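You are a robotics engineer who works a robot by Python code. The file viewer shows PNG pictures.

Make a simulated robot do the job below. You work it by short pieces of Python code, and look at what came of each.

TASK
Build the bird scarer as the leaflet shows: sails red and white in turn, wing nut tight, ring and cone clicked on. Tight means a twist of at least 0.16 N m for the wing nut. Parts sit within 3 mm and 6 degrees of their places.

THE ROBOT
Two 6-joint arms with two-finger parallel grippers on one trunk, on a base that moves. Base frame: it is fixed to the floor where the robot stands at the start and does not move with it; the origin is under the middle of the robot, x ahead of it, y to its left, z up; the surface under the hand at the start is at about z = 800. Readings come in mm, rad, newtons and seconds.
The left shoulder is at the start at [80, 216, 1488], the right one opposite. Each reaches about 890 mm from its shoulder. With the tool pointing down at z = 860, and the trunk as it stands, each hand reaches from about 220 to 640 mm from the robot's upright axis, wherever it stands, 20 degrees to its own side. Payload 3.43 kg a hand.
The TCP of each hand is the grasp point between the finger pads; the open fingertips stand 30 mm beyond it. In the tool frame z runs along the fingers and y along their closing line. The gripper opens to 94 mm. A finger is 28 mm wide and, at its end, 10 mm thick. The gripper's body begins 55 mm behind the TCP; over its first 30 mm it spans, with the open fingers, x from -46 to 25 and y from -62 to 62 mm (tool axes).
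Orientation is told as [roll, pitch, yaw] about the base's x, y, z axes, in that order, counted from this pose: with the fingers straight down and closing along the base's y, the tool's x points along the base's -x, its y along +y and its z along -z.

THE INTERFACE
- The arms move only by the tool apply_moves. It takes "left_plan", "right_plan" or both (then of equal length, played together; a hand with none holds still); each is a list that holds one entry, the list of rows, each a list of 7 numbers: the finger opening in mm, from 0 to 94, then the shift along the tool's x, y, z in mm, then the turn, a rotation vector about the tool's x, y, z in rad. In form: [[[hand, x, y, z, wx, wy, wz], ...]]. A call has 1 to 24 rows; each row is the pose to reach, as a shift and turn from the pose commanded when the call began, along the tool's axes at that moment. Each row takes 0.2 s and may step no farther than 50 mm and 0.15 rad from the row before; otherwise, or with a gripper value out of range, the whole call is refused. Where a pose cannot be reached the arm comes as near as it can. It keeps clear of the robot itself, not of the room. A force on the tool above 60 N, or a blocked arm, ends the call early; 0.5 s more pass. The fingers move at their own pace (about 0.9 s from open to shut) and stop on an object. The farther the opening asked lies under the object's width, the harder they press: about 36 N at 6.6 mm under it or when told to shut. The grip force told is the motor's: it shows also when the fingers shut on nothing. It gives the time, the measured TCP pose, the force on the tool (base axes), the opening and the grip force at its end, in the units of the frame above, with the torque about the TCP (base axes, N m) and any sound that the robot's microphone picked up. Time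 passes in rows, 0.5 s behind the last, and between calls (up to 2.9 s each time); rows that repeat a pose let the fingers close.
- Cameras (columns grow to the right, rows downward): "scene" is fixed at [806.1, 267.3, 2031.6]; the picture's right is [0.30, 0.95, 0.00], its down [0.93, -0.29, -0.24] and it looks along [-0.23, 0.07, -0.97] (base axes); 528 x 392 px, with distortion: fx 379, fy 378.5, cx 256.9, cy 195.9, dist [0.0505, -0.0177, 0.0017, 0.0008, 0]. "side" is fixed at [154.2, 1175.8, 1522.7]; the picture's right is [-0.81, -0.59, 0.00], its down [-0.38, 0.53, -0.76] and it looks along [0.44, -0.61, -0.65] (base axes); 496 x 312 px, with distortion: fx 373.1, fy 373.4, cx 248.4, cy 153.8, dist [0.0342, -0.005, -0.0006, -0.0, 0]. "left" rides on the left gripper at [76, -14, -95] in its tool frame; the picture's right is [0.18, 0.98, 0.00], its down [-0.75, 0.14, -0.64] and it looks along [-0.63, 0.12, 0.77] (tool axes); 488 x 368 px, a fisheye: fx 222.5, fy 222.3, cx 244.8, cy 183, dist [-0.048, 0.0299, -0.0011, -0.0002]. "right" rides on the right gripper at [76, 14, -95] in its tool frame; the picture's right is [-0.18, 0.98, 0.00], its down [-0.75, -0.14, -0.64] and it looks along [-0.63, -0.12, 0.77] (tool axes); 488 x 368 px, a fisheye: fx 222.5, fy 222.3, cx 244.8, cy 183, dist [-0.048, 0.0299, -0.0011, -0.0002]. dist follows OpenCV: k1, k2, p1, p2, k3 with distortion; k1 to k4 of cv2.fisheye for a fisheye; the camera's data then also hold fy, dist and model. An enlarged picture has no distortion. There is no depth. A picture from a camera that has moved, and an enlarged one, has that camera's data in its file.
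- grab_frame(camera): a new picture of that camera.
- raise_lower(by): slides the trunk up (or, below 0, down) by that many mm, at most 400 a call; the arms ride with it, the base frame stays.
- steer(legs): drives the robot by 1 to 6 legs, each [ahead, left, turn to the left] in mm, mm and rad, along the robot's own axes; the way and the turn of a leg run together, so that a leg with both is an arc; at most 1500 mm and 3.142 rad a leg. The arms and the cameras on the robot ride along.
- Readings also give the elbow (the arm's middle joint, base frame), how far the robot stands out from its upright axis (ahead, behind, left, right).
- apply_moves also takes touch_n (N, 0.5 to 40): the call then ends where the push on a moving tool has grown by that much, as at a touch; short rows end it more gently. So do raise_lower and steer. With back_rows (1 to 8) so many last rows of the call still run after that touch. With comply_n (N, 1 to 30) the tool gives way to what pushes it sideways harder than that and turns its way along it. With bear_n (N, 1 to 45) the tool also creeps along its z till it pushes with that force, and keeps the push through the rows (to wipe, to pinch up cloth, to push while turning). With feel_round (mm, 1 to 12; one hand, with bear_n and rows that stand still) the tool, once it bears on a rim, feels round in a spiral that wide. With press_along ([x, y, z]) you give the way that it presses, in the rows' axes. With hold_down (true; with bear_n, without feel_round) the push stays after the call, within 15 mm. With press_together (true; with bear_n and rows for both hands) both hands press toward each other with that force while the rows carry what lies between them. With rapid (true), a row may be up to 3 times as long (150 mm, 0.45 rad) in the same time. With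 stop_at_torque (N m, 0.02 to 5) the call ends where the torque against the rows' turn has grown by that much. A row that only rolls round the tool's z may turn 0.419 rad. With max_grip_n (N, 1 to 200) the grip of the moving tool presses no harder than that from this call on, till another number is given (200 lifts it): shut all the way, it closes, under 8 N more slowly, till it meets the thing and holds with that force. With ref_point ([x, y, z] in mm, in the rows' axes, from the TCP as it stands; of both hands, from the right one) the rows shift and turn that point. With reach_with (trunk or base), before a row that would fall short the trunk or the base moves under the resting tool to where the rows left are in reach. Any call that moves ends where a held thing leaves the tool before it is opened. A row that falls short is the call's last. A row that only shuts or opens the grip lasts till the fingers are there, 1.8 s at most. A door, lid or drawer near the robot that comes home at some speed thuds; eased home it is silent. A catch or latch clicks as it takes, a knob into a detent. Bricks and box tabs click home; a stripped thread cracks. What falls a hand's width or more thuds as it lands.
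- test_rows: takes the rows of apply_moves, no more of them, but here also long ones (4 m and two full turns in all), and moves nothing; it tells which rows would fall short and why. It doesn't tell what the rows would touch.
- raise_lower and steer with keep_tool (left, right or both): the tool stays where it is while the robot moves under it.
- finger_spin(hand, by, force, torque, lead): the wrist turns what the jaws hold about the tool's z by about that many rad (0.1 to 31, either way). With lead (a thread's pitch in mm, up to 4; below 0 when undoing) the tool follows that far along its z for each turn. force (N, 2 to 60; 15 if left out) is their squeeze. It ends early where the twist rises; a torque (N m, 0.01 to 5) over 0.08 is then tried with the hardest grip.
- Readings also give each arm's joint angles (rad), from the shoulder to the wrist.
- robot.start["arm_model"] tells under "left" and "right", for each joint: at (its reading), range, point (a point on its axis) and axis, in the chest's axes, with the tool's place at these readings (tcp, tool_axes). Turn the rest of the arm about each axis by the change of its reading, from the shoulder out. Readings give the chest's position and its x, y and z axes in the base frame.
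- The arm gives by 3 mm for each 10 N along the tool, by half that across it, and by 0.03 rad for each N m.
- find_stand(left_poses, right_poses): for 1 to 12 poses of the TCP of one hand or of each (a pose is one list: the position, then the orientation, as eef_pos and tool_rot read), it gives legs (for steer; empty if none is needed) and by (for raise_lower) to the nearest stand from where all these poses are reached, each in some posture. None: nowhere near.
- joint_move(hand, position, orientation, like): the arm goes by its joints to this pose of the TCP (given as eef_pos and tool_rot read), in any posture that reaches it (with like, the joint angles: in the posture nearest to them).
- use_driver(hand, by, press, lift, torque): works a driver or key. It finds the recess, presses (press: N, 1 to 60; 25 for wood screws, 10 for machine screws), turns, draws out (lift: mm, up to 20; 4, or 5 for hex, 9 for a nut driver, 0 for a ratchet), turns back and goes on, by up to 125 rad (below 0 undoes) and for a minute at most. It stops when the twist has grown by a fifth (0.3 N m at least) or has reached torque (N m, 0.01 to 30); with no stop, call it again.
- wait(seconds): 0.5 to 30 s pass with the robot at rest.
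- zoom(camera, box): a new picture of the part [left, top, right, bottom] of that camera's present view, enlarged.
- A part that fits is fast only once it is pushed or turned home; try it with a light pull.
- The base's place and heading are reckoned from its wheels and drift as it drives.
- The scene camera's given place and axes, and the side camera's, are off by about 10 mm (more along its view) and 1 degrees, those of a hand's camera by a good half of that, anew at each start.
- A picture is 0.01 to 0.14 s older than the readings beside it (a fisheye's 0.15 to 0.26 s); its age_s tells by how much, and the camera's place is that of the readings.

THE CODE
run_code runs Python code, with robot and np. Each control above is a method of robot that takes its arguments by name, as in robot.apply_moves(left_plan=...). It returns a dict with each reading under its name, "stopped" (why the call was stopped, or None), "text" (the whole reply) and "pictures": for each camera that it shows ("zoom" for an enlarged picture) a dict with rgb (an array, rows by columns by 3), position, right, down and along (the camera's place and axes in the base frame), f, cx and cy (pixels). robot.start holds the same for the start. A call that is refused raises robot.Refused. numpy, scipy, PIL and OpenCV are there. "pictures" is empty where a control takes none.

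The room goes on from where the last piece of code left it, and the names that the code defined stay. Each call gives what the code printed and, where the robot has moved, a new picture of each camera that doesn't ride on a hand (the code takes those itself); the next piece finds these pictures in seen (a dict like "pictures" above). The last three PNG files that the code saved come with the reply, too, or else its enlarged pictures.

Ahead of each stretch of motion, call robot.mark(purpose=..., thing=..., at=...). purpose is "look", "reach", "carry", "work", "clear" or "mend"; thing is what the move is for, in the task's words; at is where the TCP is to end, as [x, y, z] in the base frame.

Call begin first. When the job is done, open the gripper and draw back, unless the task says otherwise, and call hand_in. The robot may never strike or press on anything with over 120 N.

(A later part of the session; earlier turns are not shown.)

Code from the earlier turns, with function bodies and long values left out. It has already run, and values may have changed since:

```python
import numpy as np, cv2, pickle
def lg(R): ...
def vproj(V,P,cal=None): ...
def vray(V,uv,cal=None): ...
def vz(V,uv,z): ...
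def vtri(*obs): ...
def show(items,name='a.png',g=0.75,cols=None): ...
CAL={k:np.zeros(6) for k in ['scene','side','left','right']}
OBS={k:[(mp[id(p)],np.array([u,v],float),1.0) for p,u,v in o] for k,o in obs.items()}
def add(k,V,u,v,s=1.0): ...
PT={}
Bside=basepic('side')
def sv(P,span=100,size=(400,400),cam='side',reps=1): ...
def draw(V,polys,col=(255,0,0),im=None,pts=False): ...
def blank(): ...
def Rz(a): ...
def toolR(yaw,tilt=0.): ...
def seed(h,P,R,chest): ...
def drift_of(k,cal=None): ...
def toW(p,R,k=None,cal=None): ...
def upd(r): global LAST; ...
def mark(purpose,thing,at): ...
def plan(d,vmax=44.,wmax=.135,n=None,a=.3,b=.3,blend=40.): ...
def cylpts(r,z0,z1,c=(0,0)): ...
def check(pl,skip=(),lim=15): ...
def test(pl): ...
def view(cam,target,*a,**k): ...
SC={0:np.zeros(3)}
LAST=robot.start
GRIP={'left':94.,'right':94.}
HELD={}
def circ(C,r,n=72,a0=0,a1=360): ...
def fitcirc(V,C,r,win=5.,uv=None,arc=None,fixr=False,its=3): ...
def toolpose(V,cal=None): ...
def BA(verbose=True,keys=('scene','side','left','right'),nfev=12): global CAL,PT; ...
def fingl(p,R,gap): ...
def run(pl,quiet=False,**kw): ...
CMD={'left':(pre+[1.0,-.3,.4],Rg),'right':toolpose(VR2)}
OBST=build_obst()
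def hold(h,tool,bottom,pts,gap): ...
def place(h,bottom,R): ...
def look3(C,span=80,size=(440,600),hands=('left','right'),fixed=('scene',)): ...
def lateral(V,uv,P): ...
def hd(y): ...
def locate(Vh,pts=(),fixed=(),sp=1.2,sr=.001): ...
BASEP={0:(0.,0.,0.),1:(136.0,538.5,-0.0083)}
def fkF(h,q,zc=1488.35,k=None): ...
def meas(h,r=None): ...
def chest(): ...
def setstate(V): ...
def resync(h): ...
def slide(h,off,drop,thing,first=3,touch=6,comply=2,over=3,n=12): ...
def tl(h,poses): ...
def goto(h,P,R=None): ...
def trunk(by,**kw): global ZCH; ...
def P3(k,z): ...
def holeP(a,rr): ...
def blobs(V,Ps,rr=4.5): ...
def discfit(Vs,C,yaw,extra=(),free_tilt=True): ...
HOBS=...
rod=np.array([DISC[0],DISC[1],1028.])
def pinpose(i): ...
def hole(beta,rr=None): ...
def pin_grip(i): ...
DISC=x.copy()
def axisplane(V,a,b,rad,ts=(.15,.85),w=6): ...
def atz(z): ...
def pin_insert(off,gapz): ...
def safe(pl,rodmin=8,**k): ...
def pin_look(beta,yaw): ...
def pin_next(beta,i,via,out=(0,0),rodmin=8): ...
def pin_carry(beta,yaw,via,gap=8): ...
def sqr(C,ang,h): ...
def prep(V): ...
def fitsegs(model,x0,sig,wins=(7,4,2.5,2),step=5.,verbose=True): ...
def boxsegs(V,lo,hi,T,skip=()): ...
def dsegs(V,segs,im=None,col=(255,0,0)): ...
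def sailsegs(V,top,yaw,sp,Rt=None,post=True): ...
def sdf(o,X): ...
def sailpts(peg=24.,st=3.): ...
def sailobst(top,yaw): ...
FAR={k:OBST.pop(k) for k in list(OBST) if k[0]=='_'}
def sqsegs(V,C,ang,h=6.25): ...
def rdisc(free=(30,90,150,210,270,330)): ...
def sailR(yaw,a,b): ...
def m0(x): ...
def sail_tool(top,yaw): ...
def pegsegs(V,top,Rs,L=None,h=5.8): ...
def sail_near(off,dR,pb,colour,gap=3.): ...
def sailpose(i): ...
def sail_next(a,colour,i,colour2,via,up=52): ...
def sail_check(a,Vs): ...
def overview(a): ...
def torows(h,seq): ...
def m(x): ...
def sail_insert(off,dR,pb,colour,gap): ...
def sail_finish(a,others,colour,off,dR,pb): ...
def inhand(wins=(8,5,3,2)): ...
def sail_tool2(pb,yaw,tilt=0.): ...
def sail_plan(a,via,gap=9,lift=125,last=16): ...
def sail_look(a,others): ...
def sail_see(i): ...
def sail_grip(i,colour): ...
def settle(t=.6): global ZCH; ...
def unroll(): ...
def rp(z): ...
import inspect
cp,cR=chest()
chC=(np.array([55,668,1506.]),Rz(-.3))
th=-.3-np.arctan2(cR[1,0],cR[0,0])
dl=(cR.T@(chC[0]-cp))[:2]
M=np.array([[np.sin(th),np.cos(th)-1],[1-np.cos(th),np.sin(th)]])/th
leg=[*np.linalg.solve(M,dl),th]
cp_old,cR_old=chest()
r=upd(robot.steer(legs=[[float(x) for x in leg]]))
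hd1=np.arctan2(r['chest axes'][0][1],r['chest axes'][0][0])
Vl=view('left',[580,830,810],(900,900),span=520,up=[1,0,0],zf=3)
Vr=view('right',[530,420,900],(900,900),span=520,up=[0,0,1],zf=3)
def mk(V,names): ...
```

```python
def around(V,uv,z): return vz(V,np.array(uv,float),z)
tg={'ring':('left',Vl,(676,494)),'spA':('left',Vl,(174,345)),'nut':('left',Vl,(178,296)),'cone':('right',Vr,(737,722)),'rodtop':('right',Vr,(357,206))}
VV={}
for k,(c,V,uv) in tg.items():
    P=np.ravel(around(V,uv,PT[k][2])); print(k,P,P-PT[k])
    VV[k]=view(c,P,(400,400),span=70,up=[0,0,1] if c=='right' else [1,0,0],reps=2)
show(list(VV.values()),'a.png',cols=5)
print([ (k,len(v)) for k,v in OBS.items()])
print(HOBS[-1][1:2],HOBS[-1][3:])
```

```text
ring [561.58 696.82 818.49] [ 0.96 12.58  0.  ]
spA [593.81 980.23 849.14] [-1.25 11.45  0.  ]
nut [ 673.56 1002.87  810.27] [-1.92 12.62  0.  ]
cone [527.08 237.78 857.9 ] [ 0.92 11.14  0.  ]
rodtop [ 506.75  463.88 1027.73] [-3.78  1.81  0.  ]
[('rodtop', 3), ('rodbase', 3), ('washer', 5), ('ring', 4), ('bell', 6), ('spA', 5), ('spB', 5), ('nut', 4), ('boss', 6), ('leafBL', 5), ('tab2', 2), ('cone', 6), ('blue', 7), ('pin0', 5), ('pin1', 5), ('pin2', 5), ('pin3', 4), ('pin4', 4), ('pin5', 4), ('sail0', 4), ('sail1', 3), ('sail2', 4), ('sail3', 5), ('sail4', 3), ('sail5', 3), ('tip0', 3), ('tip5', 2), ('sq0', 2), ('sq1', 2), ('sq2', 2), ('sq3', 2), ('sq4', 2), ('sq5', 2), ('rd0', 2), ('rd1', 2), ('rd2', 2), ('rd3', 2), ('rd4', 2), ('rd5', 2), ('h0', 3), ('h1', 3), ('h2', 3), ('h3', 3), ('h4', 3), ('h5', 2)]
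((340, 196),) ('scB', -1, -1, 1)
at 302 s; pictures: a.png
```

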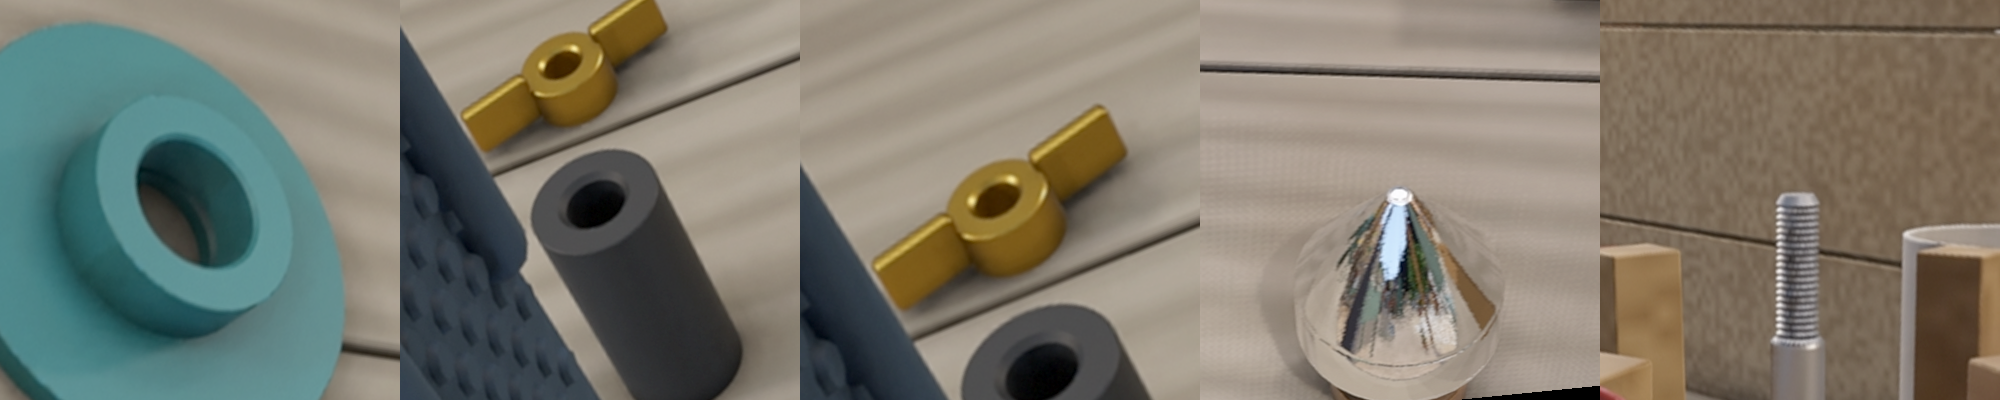

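```python
add('ring',VV['ring'],196,201,2.5); add('spA',VV['spA'],196,202,2.5); add('nut',VV['nut'],197,197,2.5); add('cone',VV['cone'],200,196,2.5)
CAL['d3']=np.array([-4.,-18.,0.])
old={k:PT[k].copy() for k in ['ring','spA','nut','cone']}
import io,contextlib
buf=io.StringIO()
with contextlib.redirect_stdout(buf): BA()
txt=buf.getvalue()
print('\n'.join(l for l in txt.split('\n') if l.split(' ')[0].strip(':') in ('ring','spA','nut','cone','d1','d2','d3','left','right','scene','side','rodtop') or 'cost' in l or 'rms' in l))
print(CAL['d3'],{k:np.round(PT[k]-old[k],2) for k in old})
print(np.ravel(vz(VV['rodtop'],np.array([197.,195]),1028)), lateral(VV['rodtop'],np.array([197.,300]),np.array([511,461.6,1010])))
```

```text
scene [  2.82  -3.66  11.89   5.88   1.03 -25.41] sd [1.1 1.4 0.9 1.2 0.9 1. ]
side [  3.41   3.55 -14.38   0.49   8.33  -4.17] sd [1.3 1.  1.  0.9 1.  0.9]
left [ 0.8  -3.34 -3.01 -0.    4.41  6.7 ] sd [0.1 0.3 0.4 1.4 1.  1. ]
right [ 5.36 -6.09  6.34 -1.26 -2.15 -2.32] sd [0.1 0.3 0.4 1.2 0.9 0.9]
d1 [ -2.81 -12.71  -0.93] sd [0.7 0.6 1. ]
d2 [-4.47 -5.39  3.16] sd [0.6 0.6 1.3]
d3 [ -4.72 -17.69  -4.47] sd [0.9 0.7 1.9]
rms 0.53
[ -4.72 -17.69  -0.  ] {'ring': array([ 0.15,  0.06, -0.13]), 'spA': array([ 0.17,  0.03, -0.15]), 'nut': array([ 0.2 ,  0.07, -0.05]), 'cone': array([ 0.04, -0.09, -0.11])}
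[ 508.9   458.82 1028.  ] (array([ 0.86, -0.51]), np.float64(-0.37575507999815655))
at 302 s; pictures: none, as the robot has not moved
```

```python
cp_new,cR_new=chest(); dR=cR_new@cR_old.T
for h in CMD: CMD[h]=(dR@(CMD[h][0]-cp_old)+cp_new,dR@CMD[h][1])
for h in CMD: print(h,CMD[h][0],meas(h)[0],np.degrees(lg(meas(h)[1]@CMD[h][1].T)))
OBST.pop('lefthand',None)
print({k:(np.round(np.mean(v,0)) if hasattr(v,'shape') else v) for k,v in OBST.items()})
z=robot.zoom(camera='side',box=[120,95,235,185])
Va=view('right',[840,560,860],(1000,800),span=260,up=[0,0,1],reps=2)
Vb=view('side',[850,590,890],(900,800),span=330,up=[0,0,1],base=Bside,reps=3)
show([Va,Vb],'a.png',cols=2); blank()
```

```text
left [ 436.28  889.93 1004.75] [ 437.56  889.87 1000.26] [-0.29  0.05 -0.19]
right [ 458.8   231.12 1051.85] [ 457.58  232.25 1053.48] [-0.1  -0.39 -0.17]
{'table': ('box', array([800., 400.]), np.float64(0.15383668514282522), array([360, 900]), 700, 800.3), 'rod': ('cyl', array([ 510.81,  462.19, 1028.18]), 5, 800.3, np.float64(1028.1795709623113)), 'cone': ('cyl', array([526.28, 226.63, 857.81]), 20, 800.2, 832), 'leaf0': ('box', array([875.53, 511.13]), np.float64(0.15383668514282522), array([ 40, 215]), 800.3, 855.3), 'leaf1': ('box', array([903.2 , 515.42]), np.float64(0.15383668514282522), array([ 40, 215]), 800.3, 910.3), 'leaf2': ('box', array([930.87, 519.71]), np.float64(0.15383668514282522), array([ 40, 215]), 800.3, 965.3), 'leaf3': ('box', array([958.54, 524.  ]), np.float64(0.15383668514282522), array([ 40, 215]), 800.3, 1020.3), 'leaf4': ('box', array([986.2 , 528.29]), np.float64(0.15383668514282522), array([ 40, 215]), 800.3, 1075.3), 'bell': ('cyl', array([ 510.42,  462.29, 1028.03]), 45.8, 844, 860), 'cone2': ('cyl', array([526.28, 226.63, 857.81]), 12, 832, 846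), 'cone3': ('cyl', array([526.28, 226.63, 857.81]), 5, 846, 859), 'disc': ('cyl', array([ 510.41,  462.17, 1027.97]), 85, 901, 925), 'boss': ('cyl', array([ 510.41,  462.17, 1027.97]), 12, 925, 950), 'rack': ('box', array([561.05,   9.38, 885.78]), np.float64(0.15366563792745563), array([ 17, 150]), 800.2, 835.6), 'p@120': ('cyl', array([481.83, 509.91, 924.55]), 8, 924, 941), 'p@60': ('cyl', array([538.33, 509.9 , 924.46]), 8, 924, 941), 'p@180': ('cyl', array([453.97, 462.47, 924.63]), 8, 924, 941), 'p@0': ('cyl', array([565.68, 461.02, 924.44]), 8, 924, 941), 'p@240': ('cyl', array([480.37, 414.29, 924.61]), 8, 924, 941), 'srack': ('box', array([707.09,   2.57, 909.3 ]), np.float64(0.15366563792745563), array([ 20, 208]), 800.2, 825.3), 'p@300': ('cyl', array([536.67, 412.46, 924.51]), 8, 924, 941), 's@90': ('pts', <scipy.spatial._ckdtree.cKDTree object at 0x7f5fcc964ba0>, array([ 511.25,  529.52, 1008.7 ])), 's@210': ('pts', <scipy.spatial._ckdtree.cKDTree object at 0x7f5fcc964f90>, array([ 450.05,  429.2 , 1008.93])), 's@330': ('pts', <scipy.spatial._ckdtree.cKDTree object at 0x7f5fcc965070>, array([ 567.72,  426.06, 1008.96])), 's@150': ('pts', <scipy.spatial._ckdtree.cKDTree object at 0x7f5fcc964660>, array([ 451.7 ,  496.78, 1008.76])), 's@30': ('pts', <scipy.spatial._ckdtree.cKDTree object at 0x7f5fcc964200>, array([ 570.44,  494.33, 1008.76])), 's@270': ('pts', <scipy.spatial._ckdtree.cKDTree object at 0x7f5fcc9642e0>, array([ 509.9 ,  393.62, 1009.37]))}
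at 302 s; pictures: a.png, z.png
```

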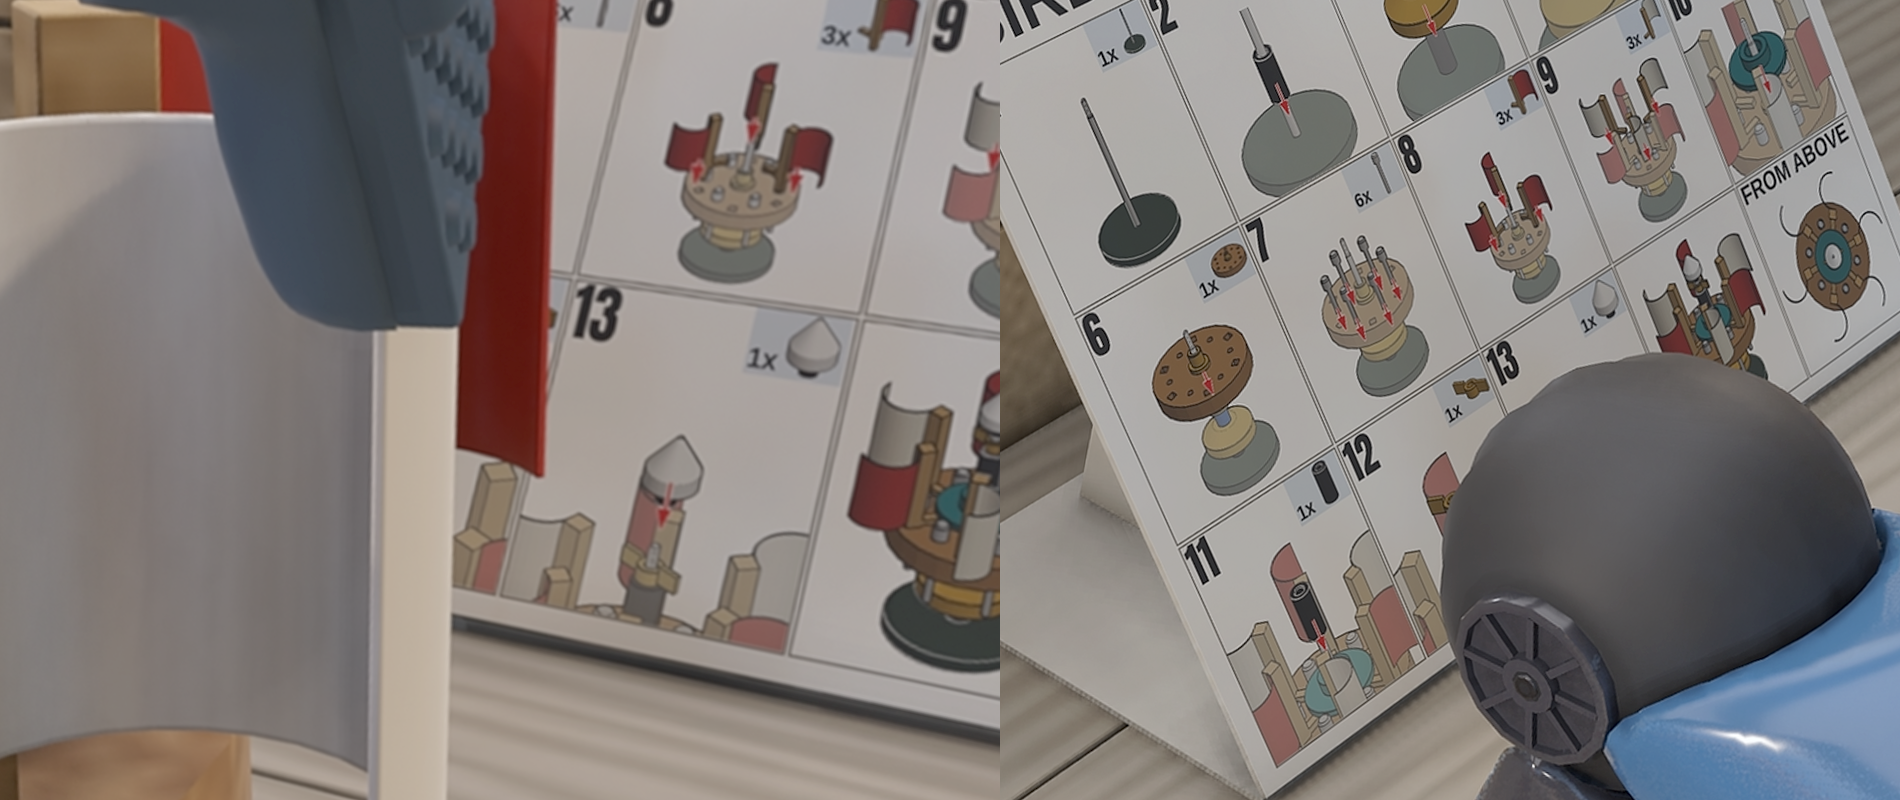

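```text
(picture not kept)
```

```python
print(rod,DISC)
RG=PT['ring'].copy(); Rr=toolR(-31)
pg=np.array([RG[0],RG[1],818.4-4.0+30])
for k in ['_spA','_nut']: OBST[k[1:]]=FAR[k]
print(FAR['_spA'],FAR['_nut'],FAR['_ring'])
HELD.pop('left',None); HELD.pop('right',None)
pl=plan({'left':[(pg+[-12,18,75],Rr,58),(pg+[0,0,28],Rr,58)]})
print(len(pl['left'])); check(pl,lim=40); test(pl)
for yaw in(-31,-50):
    R=toolR(yaw); print(yaw)
    tl('left',[(pg,Rr),(np.array([540,640,1076.]),R),(np.array([511,461.6,1078.]),R),(np.array([511,461.6,974.]),R)])
    c0=CMD['left'];g0=GRIP['left'];CMD['left']=(np.array([511,461.6,990.]),R);GRIP['left']=50
    check({'left':[(np.array([511,461.6,974.]),R,50)]},lim=40); CMD['left']=c0;GRIP['left']=g0
```

```text
[ 510.98  461.62 1028.  ] [510.98 461.62 924.68  -0.01   0.     0.51]
('cyl', array([595.65, 969.92, 849.43]), 12, 800.3, 850.3) ('cyl', array([676.16, 991.46, 810.51]), 25, 800.3, 814.3) ('cyl', array([561.04, 684.89, 818.52]), 42, 800.3, 820.3)
10
left rows 10 ik err 0.0 margin 0.13 maxdq 0.15 q [-0.11  0.15  1.3   0.   -1.45 -0.14] | near: 
every row is in reach
-31
left left hand would fall short: row 2, 3 (row 2: joint 5 at its end (1 is at the shoulder); short by 19.0 mm and 0.0 rad; another posture of the arm reaches the last pose; with reach_with the robot looks for a place from which the rows are in reach)
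left rows 1 ik err 0.0 margin 0.34 maxdq 1.08 q [-0.58  0.4   1.27  0.   -1.66  0.33] | near: fing-rod 19.6@0, fing-disc 19.0@0, fing-boss 12.8@0, fing-p@120 28.1@0, fing-p@60 12.9@0, fing-p@180 27.5@0, fing-p@0 25.4@0, fing-p@240 13.7@0, fing-p@300 25.5@0, fing-s@90 12.8@0, fing-s@210 12.6@0, fing-s@330 26.6@0, fing-s@150 28.1@0, fing-s@30 12.8@0, fing-s@270 12.1@0, body-rod 0.8@0, body-s@90 19.9@0, body-s@210 19.8@0, body-s@30 19.8@0, body-s@270 19.2@0, body-s@330 32.2@0
-50
left left hand would fall short: row 2, 3 (row 2: joint 5 at its end (1 is at the shoulder); short by 19.0 mm and 0.017 rad; another posture of the arm reaches the last pose; with reach_with the robot looks for a place from which the rows are in reach)
left rows 1 ik err 0.0 margin 0.34 maxdq 1.08 q [-0.58  0.4   1.27  0.   -1.66 -0.  ] | near: fing-rod 19.8@0, fing-disc 19.0@0, fing-boss 12.9@0, fing-p@120 36.9@0, fing-p@60 10.3@0, fing-p@180 17.0@0, fing-p@0 14.9@0, fing-p@240 11.4@0, fing-p@300 34.4@0, fing-s@90 14.1@0, fing-s@210 12.6@0, fing-s@330 20.5@0, fing-s@150 20.4@0, fing-s@30 12.8@0, fing-s@270 13.2@0, body-rod 0.8@0, body-s@90 25.3@0, body-s@210 20.3@0, body-s@30 20.2@0, body-s@270 24.4@0, body-s@330 31.1@0, body-s@150 35.8@0
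at 302 s; pictures: scene, side
```

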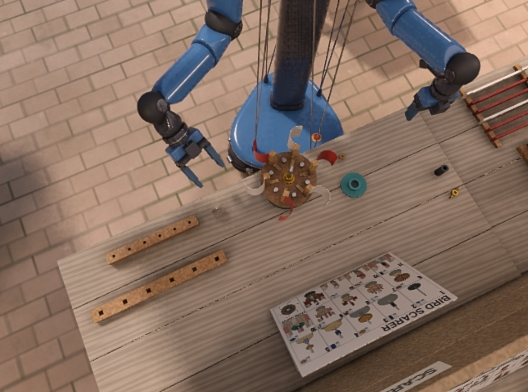

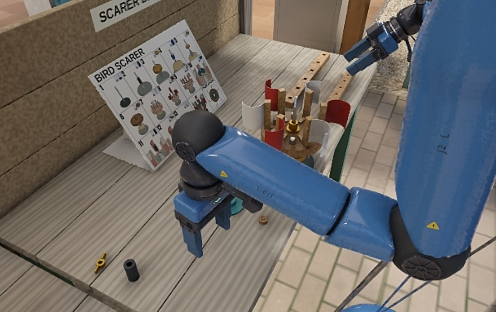

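```python
print([ (j['range']) for j in robot.start['arm_model']['left']['joints']] if 'joints' in robot.start['arm_model']['left'] else robot.start['arm_model']['left'])
for xy in [(560,684),(560,620),(550,560),(530,510),(511,461.6)]:
    out=[]
    for z in (1045,1055,1065,1075,1085):
        q,e=seed('left',np.array([*xy,z]),Rr,chest()); out.append((z,round(q[5],3),round(e,1)))
    print(xy,out)
for z in (1068,1072,1076,1080):
    tl('left',[(pg,Rr),(np.array([540,640,1040.]),Rr),(np.array([511,461.6,z]),Rr)])
```

```text
{'at': [0.31364, -0.39026, 0.0, 2.36667, -0.00052, -1.97606, -0.31416], 'range': [[-1.8675, 1.8675], [-1.15192, 2.16421], [0.0, 0.0], [0.03491, 2.56563], [-2.86234, 2.86234], [-2.00713, 2.00713], [-3.00197, 3.00197]], 'point': [[79.7, 215.5, 102.1], [79.7, 215.5, 0.2], [40.4, 202.8, -100.3], [-18.8, 183.6, -349.0], [83.9, 216.9, -342.9], [272.6, 278.1, -257.7], [272.7, 278.1, -327.7]], 'axis': [[-0.0002, -0.0001, 1.0], [0.3085, -0.9512, 0.0], [0.0, 0.0, 0.0], [0.3085, -0.9512, 0.0], [-0.874, -0.2835, -0.3947], [0.3087, -0.9512, -0.0005], [-0.0003, -0.0006, 1.0]], 'slides': [False, False, False, False, False, False, False], 'tcp': [272.7, 278.2, -462.7], 'tool_axes': [[-1.0, 0.0004, -0.0003], [0.0004, 1.0, 0.0006], [0.0003, 0.0006, -1.0]]}
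(560, 684) [(1045, np.float64(-1.991), np.float64(0.0)), (1055, np.float64(-2.007), np.float64(4.1)), (1065, np.float64(-2.007), np.float64(12.9)), (1075, np.float64(-2.007), np.float64(21.9)), (1085, np.float64(-2.007), np.float64(31.0))]
(560, 620) [(1045, np.float64(-1.965), np.float64(0.0)), (1055, np.float64(-1.994), np.float64(0.0)), (1065, np.float64(-2.007), np.float64(4.7)), (1075, np.float64(-2.007), np.float64(13.2)), (1085, np.float64(-2.007), np.float64(21.9))]
(550, 560) [(1045, np.float64(-1.935), np.float64(0.0)), (1055, np.float64(-1.964), np.float64(0.0)), (1065, np.float64(-1.993), np.float64(0.0)), (1075, np.float64(-2.007), np.float64(4.2)), (1085, np.float64(-2.007), np.float64(12.5))]
(530, 510) [(1045, np.float64(-1.912), np.float64(0.0)), (1055, np.float64(-1.94), np.float64(0.0)), (1065, np.float64(-1.969), np.float64(0.0)), (1075, np.float64(-1.997), np.float64(0.0)), (1085, np.float64(-2.007), np.float64(5.2))]
(511, 461.6) [(1045, np.float64(-1.878), np.float64(0.0)), (1055, np.float64(-1.906), np.float64(0.0)), (1065, np.float64(-1.934), np.float64(0.0)), (1075, np.float64(-1.962), np.float64(0.0)), (1085, np.float64(-1.99), np.float64(0.0))]
left every row is in reach
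left every row is in reach
left every row is in reach
left every row is in reach
at 302 s; pictures: scene, side
```

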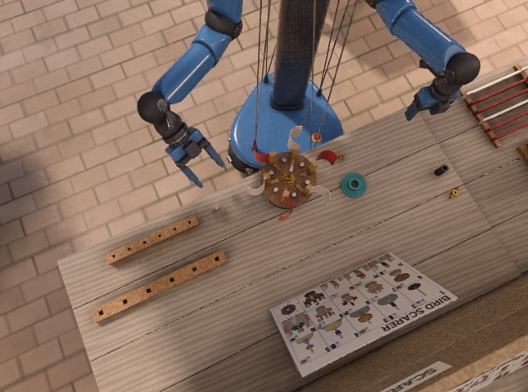

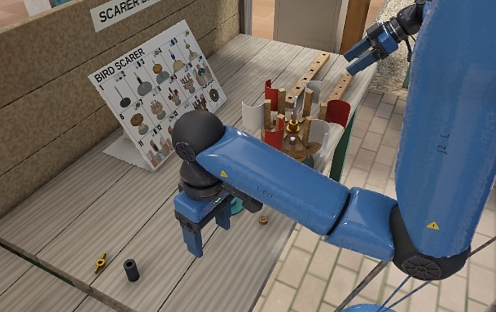

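```python
pl=plan({'left':[(pg+[-12,18,75],Rr,58),(pg+[0,0,22],Rr,58)]})
safe(pl)
mark('reach','ring',pg)
run(pl); settle(.5)
V=view('left',RG,(800,800),span=130,up=[1,0,0],reps=2)
print(meas('left')[0],np.degrees(lg(meas('left')[1]@Rr.T)))
o=fitcirc(V,RG,20.75,win=8); print(o)
show([V],'a.png')
```

```text
left rows 10 ik err 0.0 margin 0.13 maxdq 0.15 q [-0.11  0.15  1.28  0.   -1.43 -0.14] | near: 
left miss [ 2.2 -0.4 -3.8] rot [-0.48  0.31 -0.14]
left [563.  683.9 862.6] rpy [ -0.57   0.02 -31.14] gap 58.5 grip 0.1 F [0.5, 0.9, -0.4] T [-0.04, -0.01, -0.04]
t 304.7 stopped None chest z 1506.6 
[562.96 683.89 862.72] [-0.48  0.31 -0.14]
(array([561.19, 684.74, 818.35]), np.float64(20.720918252609167), array([396.9 , 397.01]), 0.42246017388577284, 0.95)
at 305 s; pictures: scene, side, a.png
```

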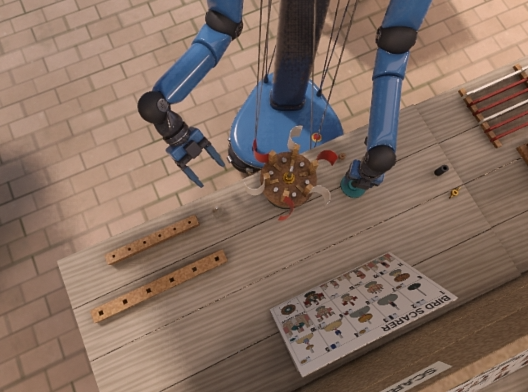

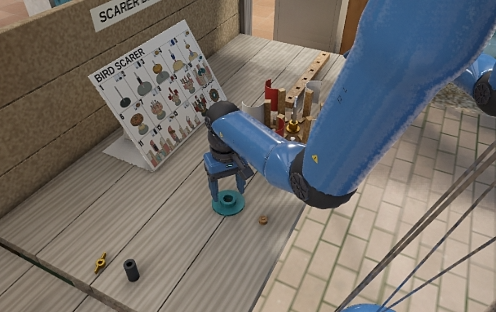

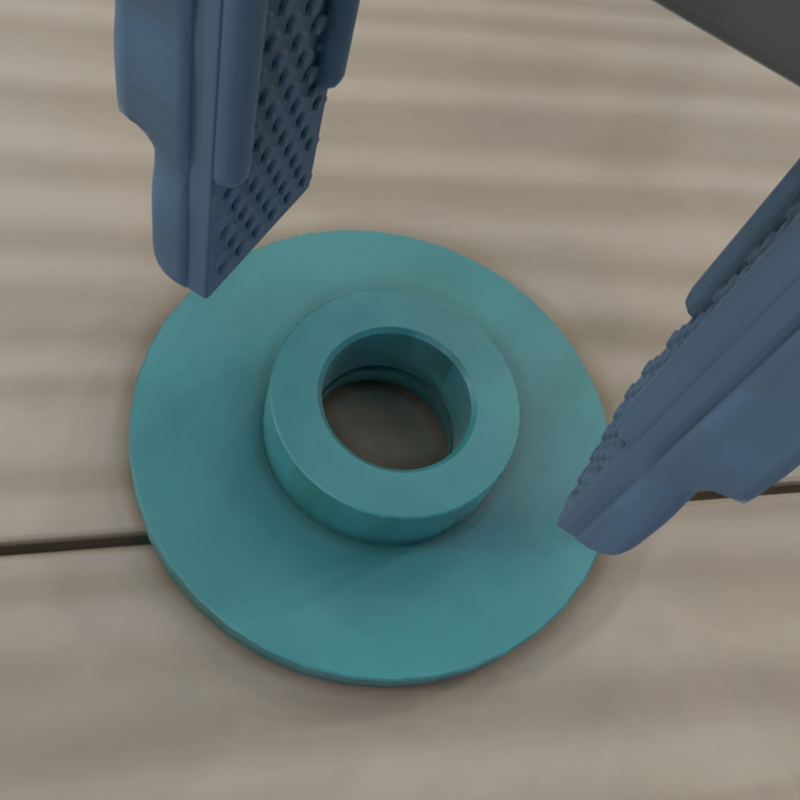

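```python
RG=o[0].copy(); pg=np.array([RG[0],RG[1],818.35-4.2+30])
p1=goto('left',pg); p0=CMD['left'][0]
seq=[(p0+(p1-p0)*[a,a,b],Rr,g) for a,b,g in((.7,.35,56),(1,.8,52),(1,1,50))]
run({'left':seq},touch_n=8)
print(meas('left')[0]-pg, LAST['left_eef_pos'], toW(np.array(LAST['left_eef_pos']),np.eye(3))[0])
V=view('left',RG,(800,800),span=100,up=[1,0,0],reps=2)
o2=fitcirc(V,RG,20.75,win=6); print(o2)
Vs=sv(RG,100,(800,800),'side',3)
show([V,Vs],'a.png')
```

```text
left miss [ 0.6 -0.7 -3.3] rot [-0.49  0.26 -0.22]
left [559.6 684.4 844.5] rpy [ -0.56  -0.03 -31.22] gap 49.5 grip 0.0 F [0.3, 0.5, 0.8] T [0.0, 0.01, 0.02]
t 306.3 stopped None chest z 1506.6 
[-1.58 -0.3   0.35] [561.0, 704.0, 844.8] [556.75 686.04 844.8 ]
(array([559.9 , 684.84, 818.35]), np.float64(20.38887120414025), array([398.73, 408.22]), 0.4156793597667658, 0.9333333333333333)
at 306 s; pictures: scene, side, a.png
```

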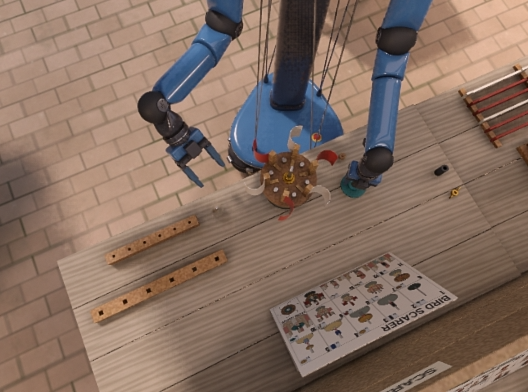

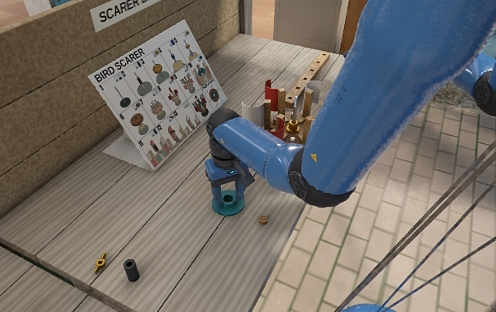

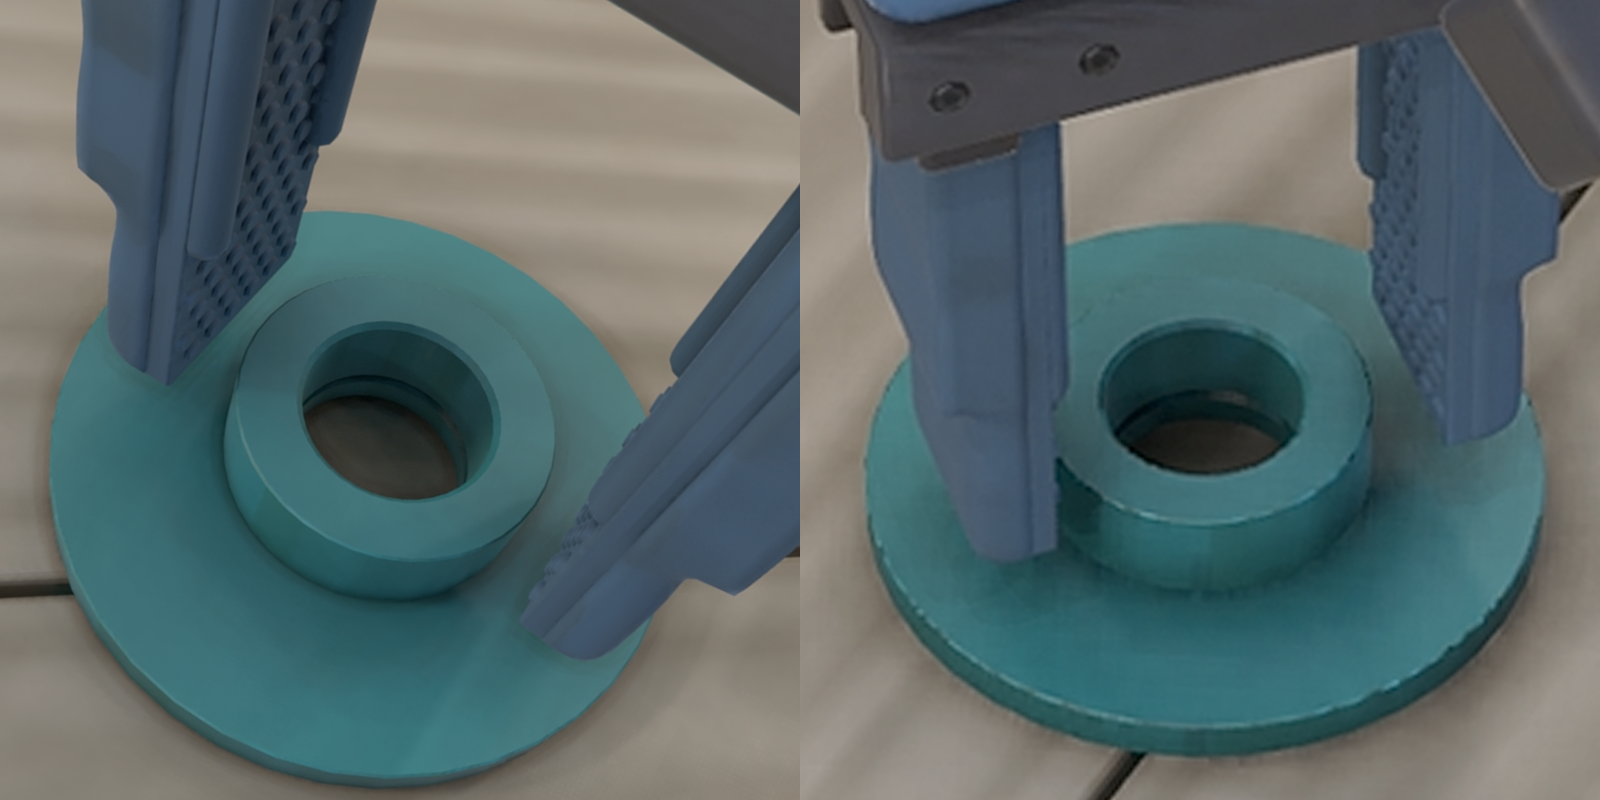

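```python
V=view('left',RG,(800,800),span=100,up=[1,0,0],reps=2)
o2=fitcirc(V,RG,20.75,win=5); print(o2, toolpose(V)[0])
o3=fitcirc(V,RG,12.9,win=4); print(o3)
p,R=toolpose(V)
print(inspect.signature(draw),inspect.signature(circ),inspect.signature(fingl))
Vs=sv(RG,100,(800,800),'side',3)
os_=fitcirc(Vs,RG,20.75,win=8);print(os_)
for W in (V,Vs):
    print(np.round(vproj(W,np.array([p+R@[sx*14,sy*24.9,30] for sx in(1,-1) for sy in(1,-1)])),0).tolist())
show([V,Vs],'a.png')
```

```text
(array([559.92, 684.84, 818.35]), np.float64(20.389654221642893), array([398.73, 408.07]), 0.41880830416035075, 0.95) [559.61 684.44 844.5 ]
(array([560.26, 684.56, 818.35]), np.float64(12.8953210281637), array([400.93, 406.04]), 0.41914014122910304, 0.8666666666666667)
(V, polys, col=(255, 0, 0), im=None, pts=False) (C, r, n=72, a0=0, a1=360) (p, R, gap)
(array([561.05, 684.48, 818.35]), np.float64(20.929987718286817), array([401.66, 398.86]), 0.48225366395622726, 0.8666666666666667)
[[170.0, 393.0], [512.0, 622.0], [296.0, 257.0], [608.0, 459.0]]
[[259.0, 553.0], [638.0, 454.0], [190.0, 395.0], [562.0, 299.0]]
at 306 s; pictures: a.png
```

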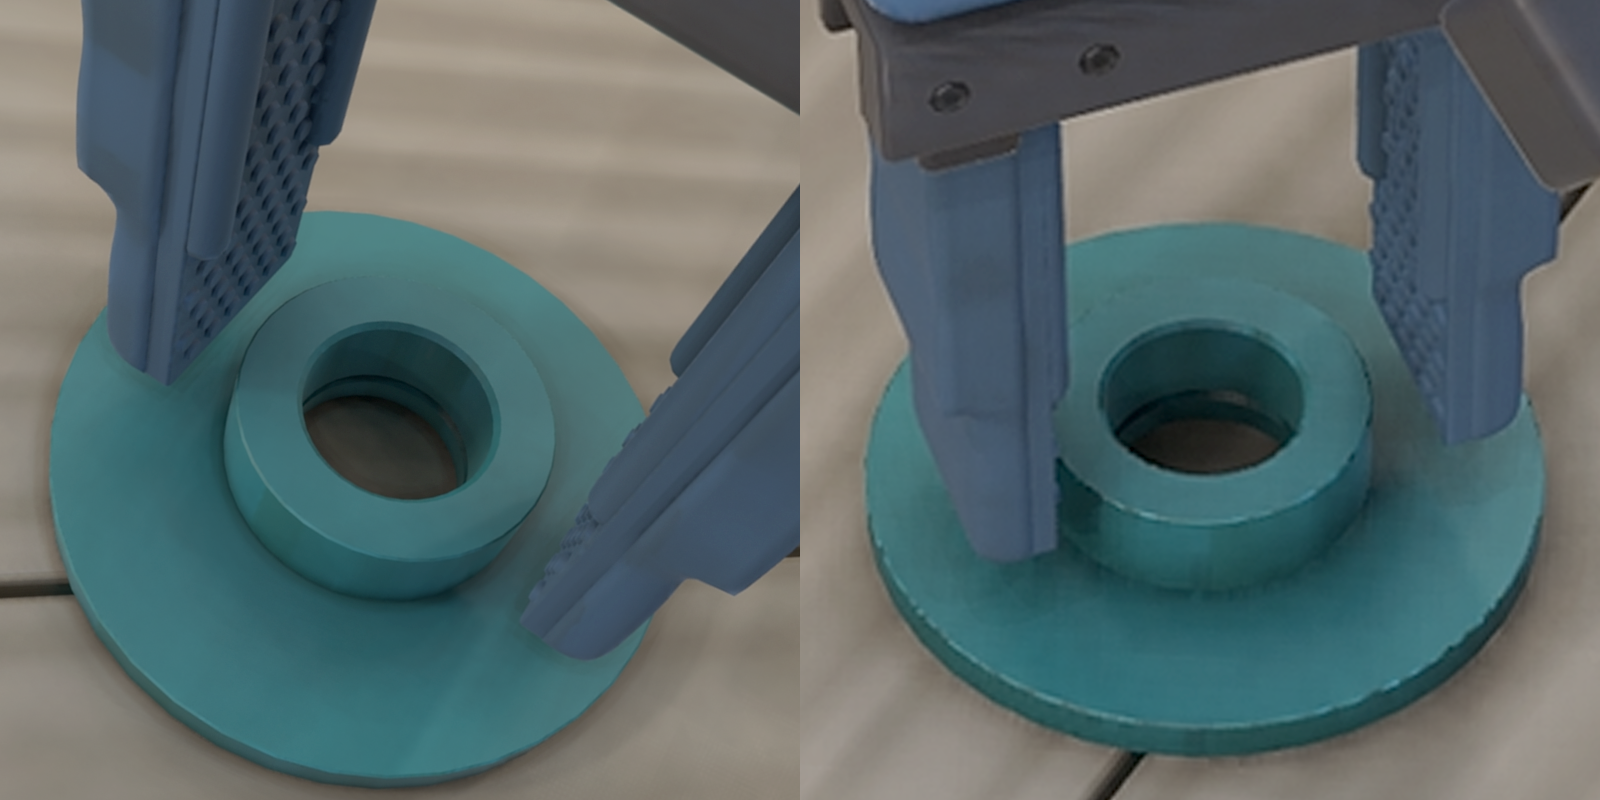

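```python
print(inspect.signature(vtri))
def tri2(pairs):
    A=np.zeros((3,3));b=np.zeros(3)
    for W,uv in pairs:
        o,d=vray(W,np.array(uv,float)); d=np.ravel(d);d=d/np.linalg.norm(d);M=np.eye(3)-np.outer(d,d);A+=M;b+=M@o
    return np.linalg.solve(A,b)
c1=tri2([(V,(168,386)),(Vs,(257,549))]); c2=tri2([(V,(520,624)),(Vs,(648,443))]); c3=tri2([(V,(297,250)),(Vs,(190,390))])
rc=tri2([(V,o2[2]),(Vs,os_[2])])
print(c1,c2,rc); print(R.T@(c1-p),R.T@(c2-p),R.T@(rc-p))
print(CAL['tip'])
```

```text
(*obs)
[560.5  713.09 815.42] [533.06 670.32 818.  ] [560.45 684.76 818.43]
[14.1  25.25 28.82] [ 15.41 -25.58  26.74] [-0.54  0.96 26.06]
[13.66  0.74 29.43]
at 306 s; pictures: none, as the robot has not moved
```

```python
p0=CMD['left'][0]-[0,0,.6]
run({'left':[(p0,Rr,50),(p0,Rr,0)]},max_grip_n=40)
V=view('left',RG,(800,800),span=100,up=[1,0,0],reps=2)
o2=fitcirc(V,RG,12.9,win=6); print(o2, toolpose(V)[0])
Vs=sv(RG,100,(800,800),'side',3)
show([V,Vs],'a.png')
```

```text
left miss [ 0.8 -1.5 -3.4] rot [-0.32  0.25 -0.14]
left [559.9 683.7 843.9] rpy [ -0.4    0.05 -31.14] gap 39.8 grip 36.3 F [-0.1, -0.1, 1.1] T [0.05, 0.0, 0.0]
t 307.5 stopped None chest z 1506.6 
(array([561.02, 683.26, 818.35]), np.float64(12.787678257688157), array([410.97, 402.12]), 0.4062842061129009, 0.725) [559.86 683.69 843.88]
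at 308 s; pictures: scene, side, a.png
```

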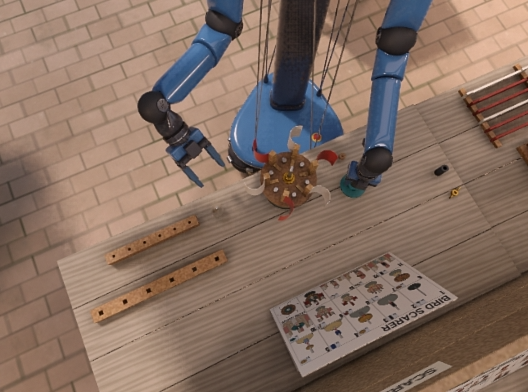

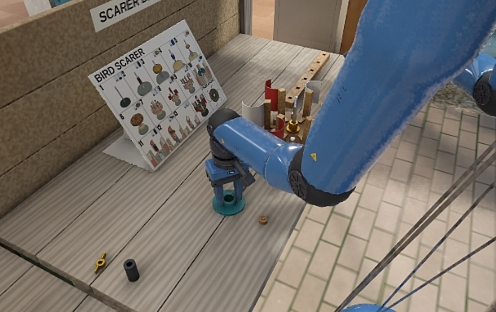

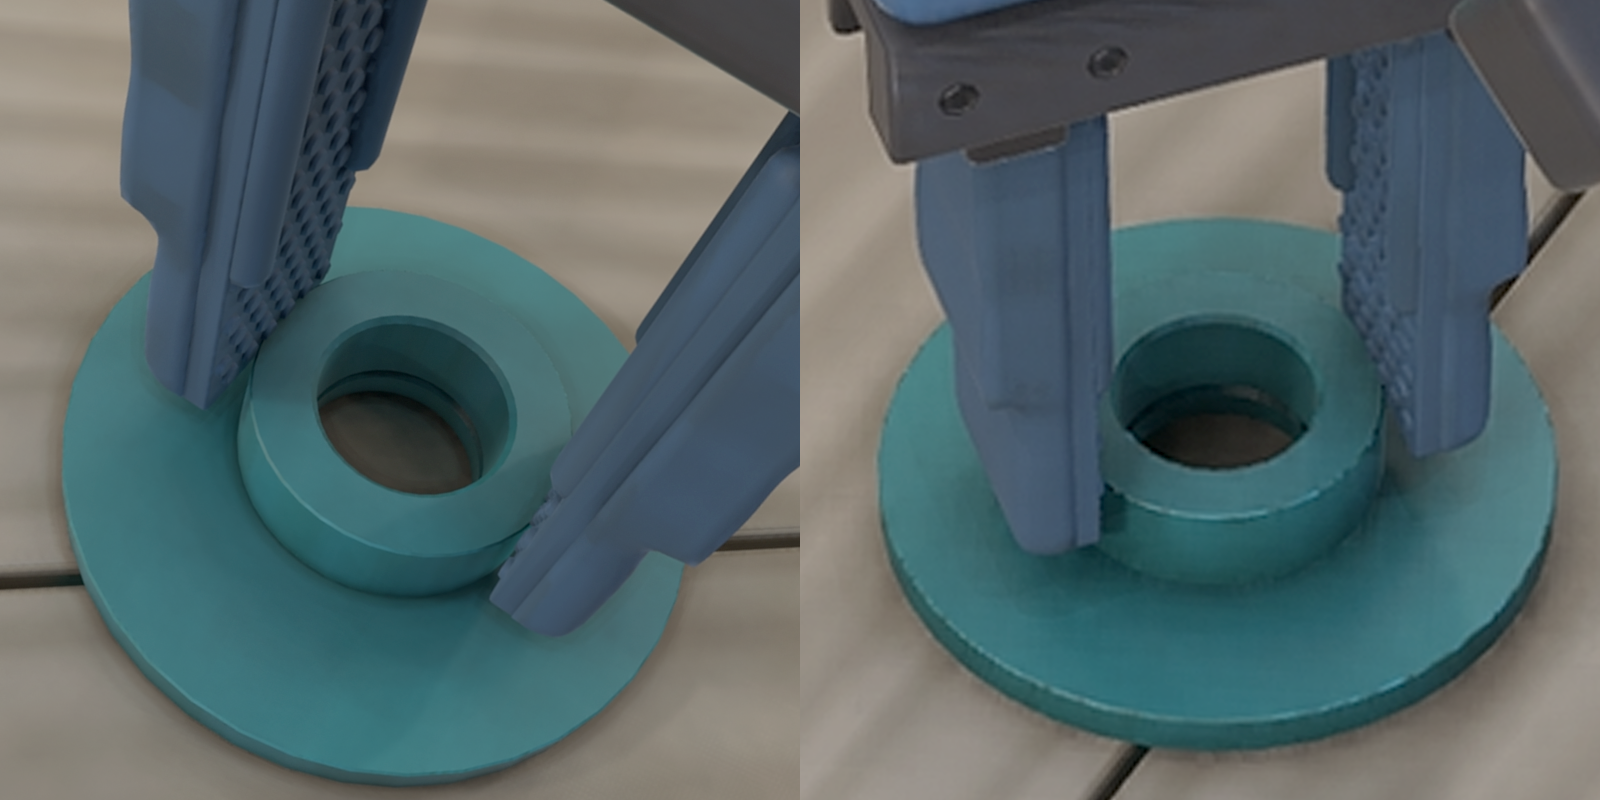

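```python
Vg=V; tp=toolpose(V)
bottom=np.array([o2[0][0],o2[0][1],800.25])
pts=np.vstack([cylpts(41.5,0,5),cylpts(20.75,5,18)])
hold('left',tp,bottom,pts,39.8); print(HELD['left']['b'],HELD['left']['up'])
ringtop_t=tp[1].T@(o2[0]-tp[0]); print(ringtop_t)
p0=CMD['left'][0]
mark('carry','ring',[511,461.6,974])
seq=[(p0+[0,0,z],Rr,0) for z in (4,14,30)]
run({'left':seq})
p,R=meas('left'); C=p+R@ringtop_t
V=view('left',C,(800,800),span=100,up=[1,0,0],reps=2)
o4=fitcirc(V,C,12.9,win=6); p,R=toolpose(V); print(o4, R.T@(o4[0]-p))
Vs=sv(C,100,(800,800),'side',3)
show([V,Vs],'a.png')
```

```text
[-1.25  0.54 43.63] [ 0.   -0.01 -1.  ]
[-1.23  0.41 25.52]
left miss [ 0.4 -0.5 -4.7] rot [-0.41  0.35 -0.11]
left [559.4 684.7 872.5] rpy [ -0.53   0.09 -31.11] gap 39.8 grip 36.3 F [0.1, 0.4, -0.9] T [0.0, 0.02, -0.03]
t 308.5 stopped None chest z 1506.6 
(array([560.59, 684.17, 846.98]), np.float64(12.857671837423645), array([399.94, 399.3 ]), 0.5054201704499566, 0.7333333333333333) [-1.29  0.39 25.52]
at 309 s; pictures: scene, side, a.png
```

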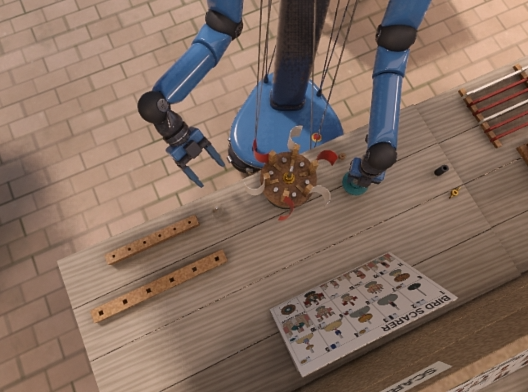

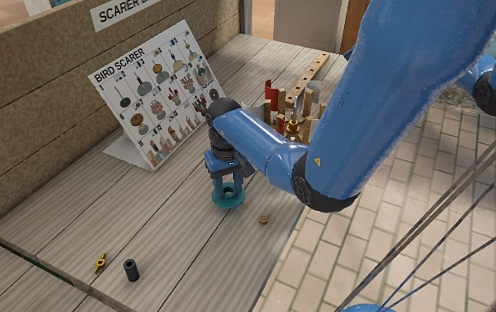

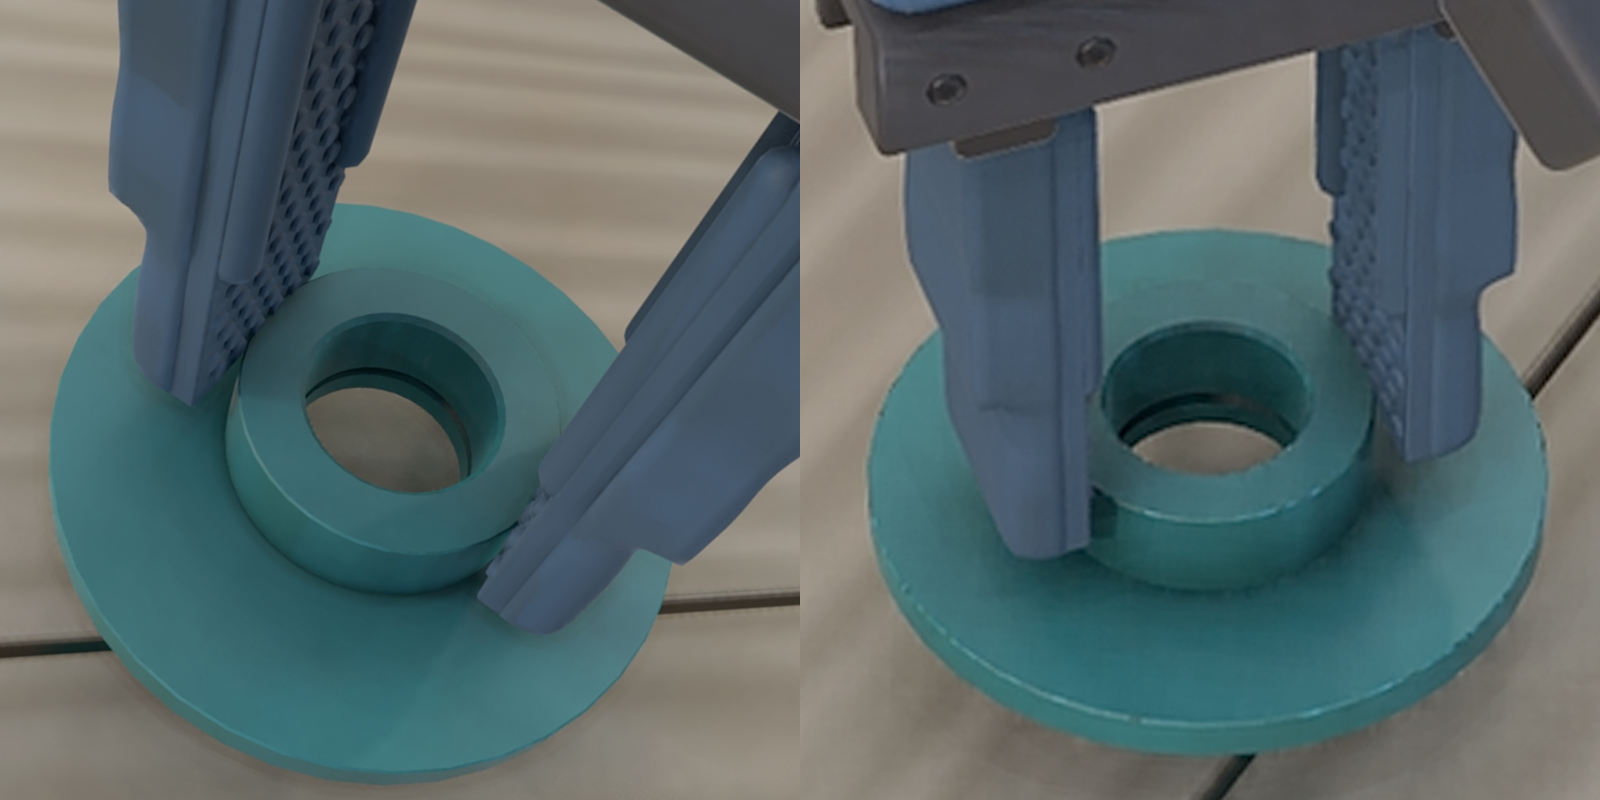

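```python
CMD['left']=(CMD['left'][0]-[0,0,3.9],CMD['left'][1])
ph=place('left',[rod[0],rod[1],1036.5],Rr); print(ph)
pl=plan({'left':[(np.array([580,695,960.]),Rr,0),(np.array([612,680,1064.]),Rr,0),(np.array([585,550,1079.]),Rr,0),(ph,Rr,0)]},vmax=40)
print(np.round([s[0] for s in pl['left']]))
b=check(pl,lim=25); test(pl)
```

```text
[ 509.63  461.8  1080.13]
[[ 560.  686.  878.]
 [ 563.  687.  891.]
 [ 568.  689.  911.]
 [ 575.  692.  939.]
 [ 585.  692.  974.]
 [ 595.  688. 1010.]
 [ 605.  680. 1045.]
 [ 606.  650. 1067.]
 [ 598.  614. 1072.]
 [ 590.  577. 1076.]
 [ 575.  542. 1079.]
 [ 554.  513. 1079.]
 [ 535.  492. 1080.]
 [ 521.  476. 1080.]
 [ 513.  466. 1080.]
 [ 510.  462. 1080.]]
left rows 16 ik err 0.0 margin 0.01 maxdq 0.10 q [-0.58  0.44  1.54  0.   -1.98  0.33] | near: held-s@30 22.0@9, held-rod 7.6@12, fing-rod 21.6@13
every row is in reach
at 309 s; pictures: scene, side
```

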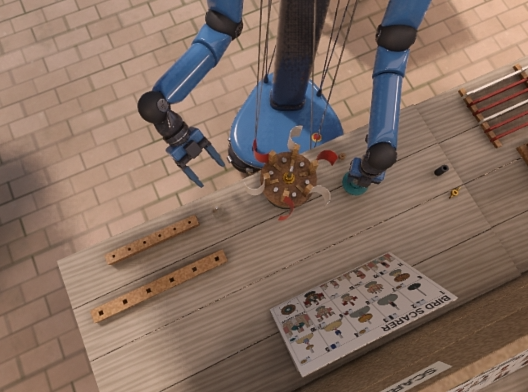

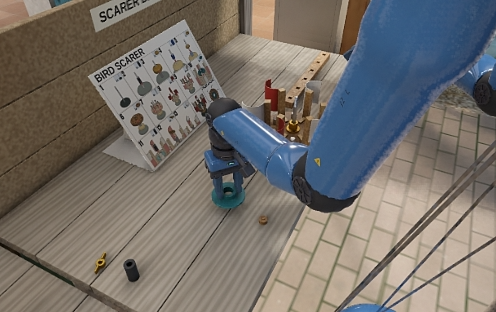

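```python
run(pl)
p,R=meas('left'); print(p+R@HELD['left']['b'])
L=look3(np.array([rod[0],rod[1],1030.]),span=120,size=(600,600),fixed=('side',))
show(list(L.values()),'a.png',cols=3)
```

```text
left miss [0.9 0.  1.9] rot [-0.42  0.32 -0.17]
left [ 510.6  461.8 1082. ] rpy [ -0.53   0.05 -31.17] gap 39.8 grip 36.2 F [-0.4, 0.5, -0.7] T [0.01, 0.01, -0.03]
t 312.1 stopped None chest z 1506.6 
[ 511.66  461.34 1038.4 ]
at 312 s; pictures: scene, side, a.png
```

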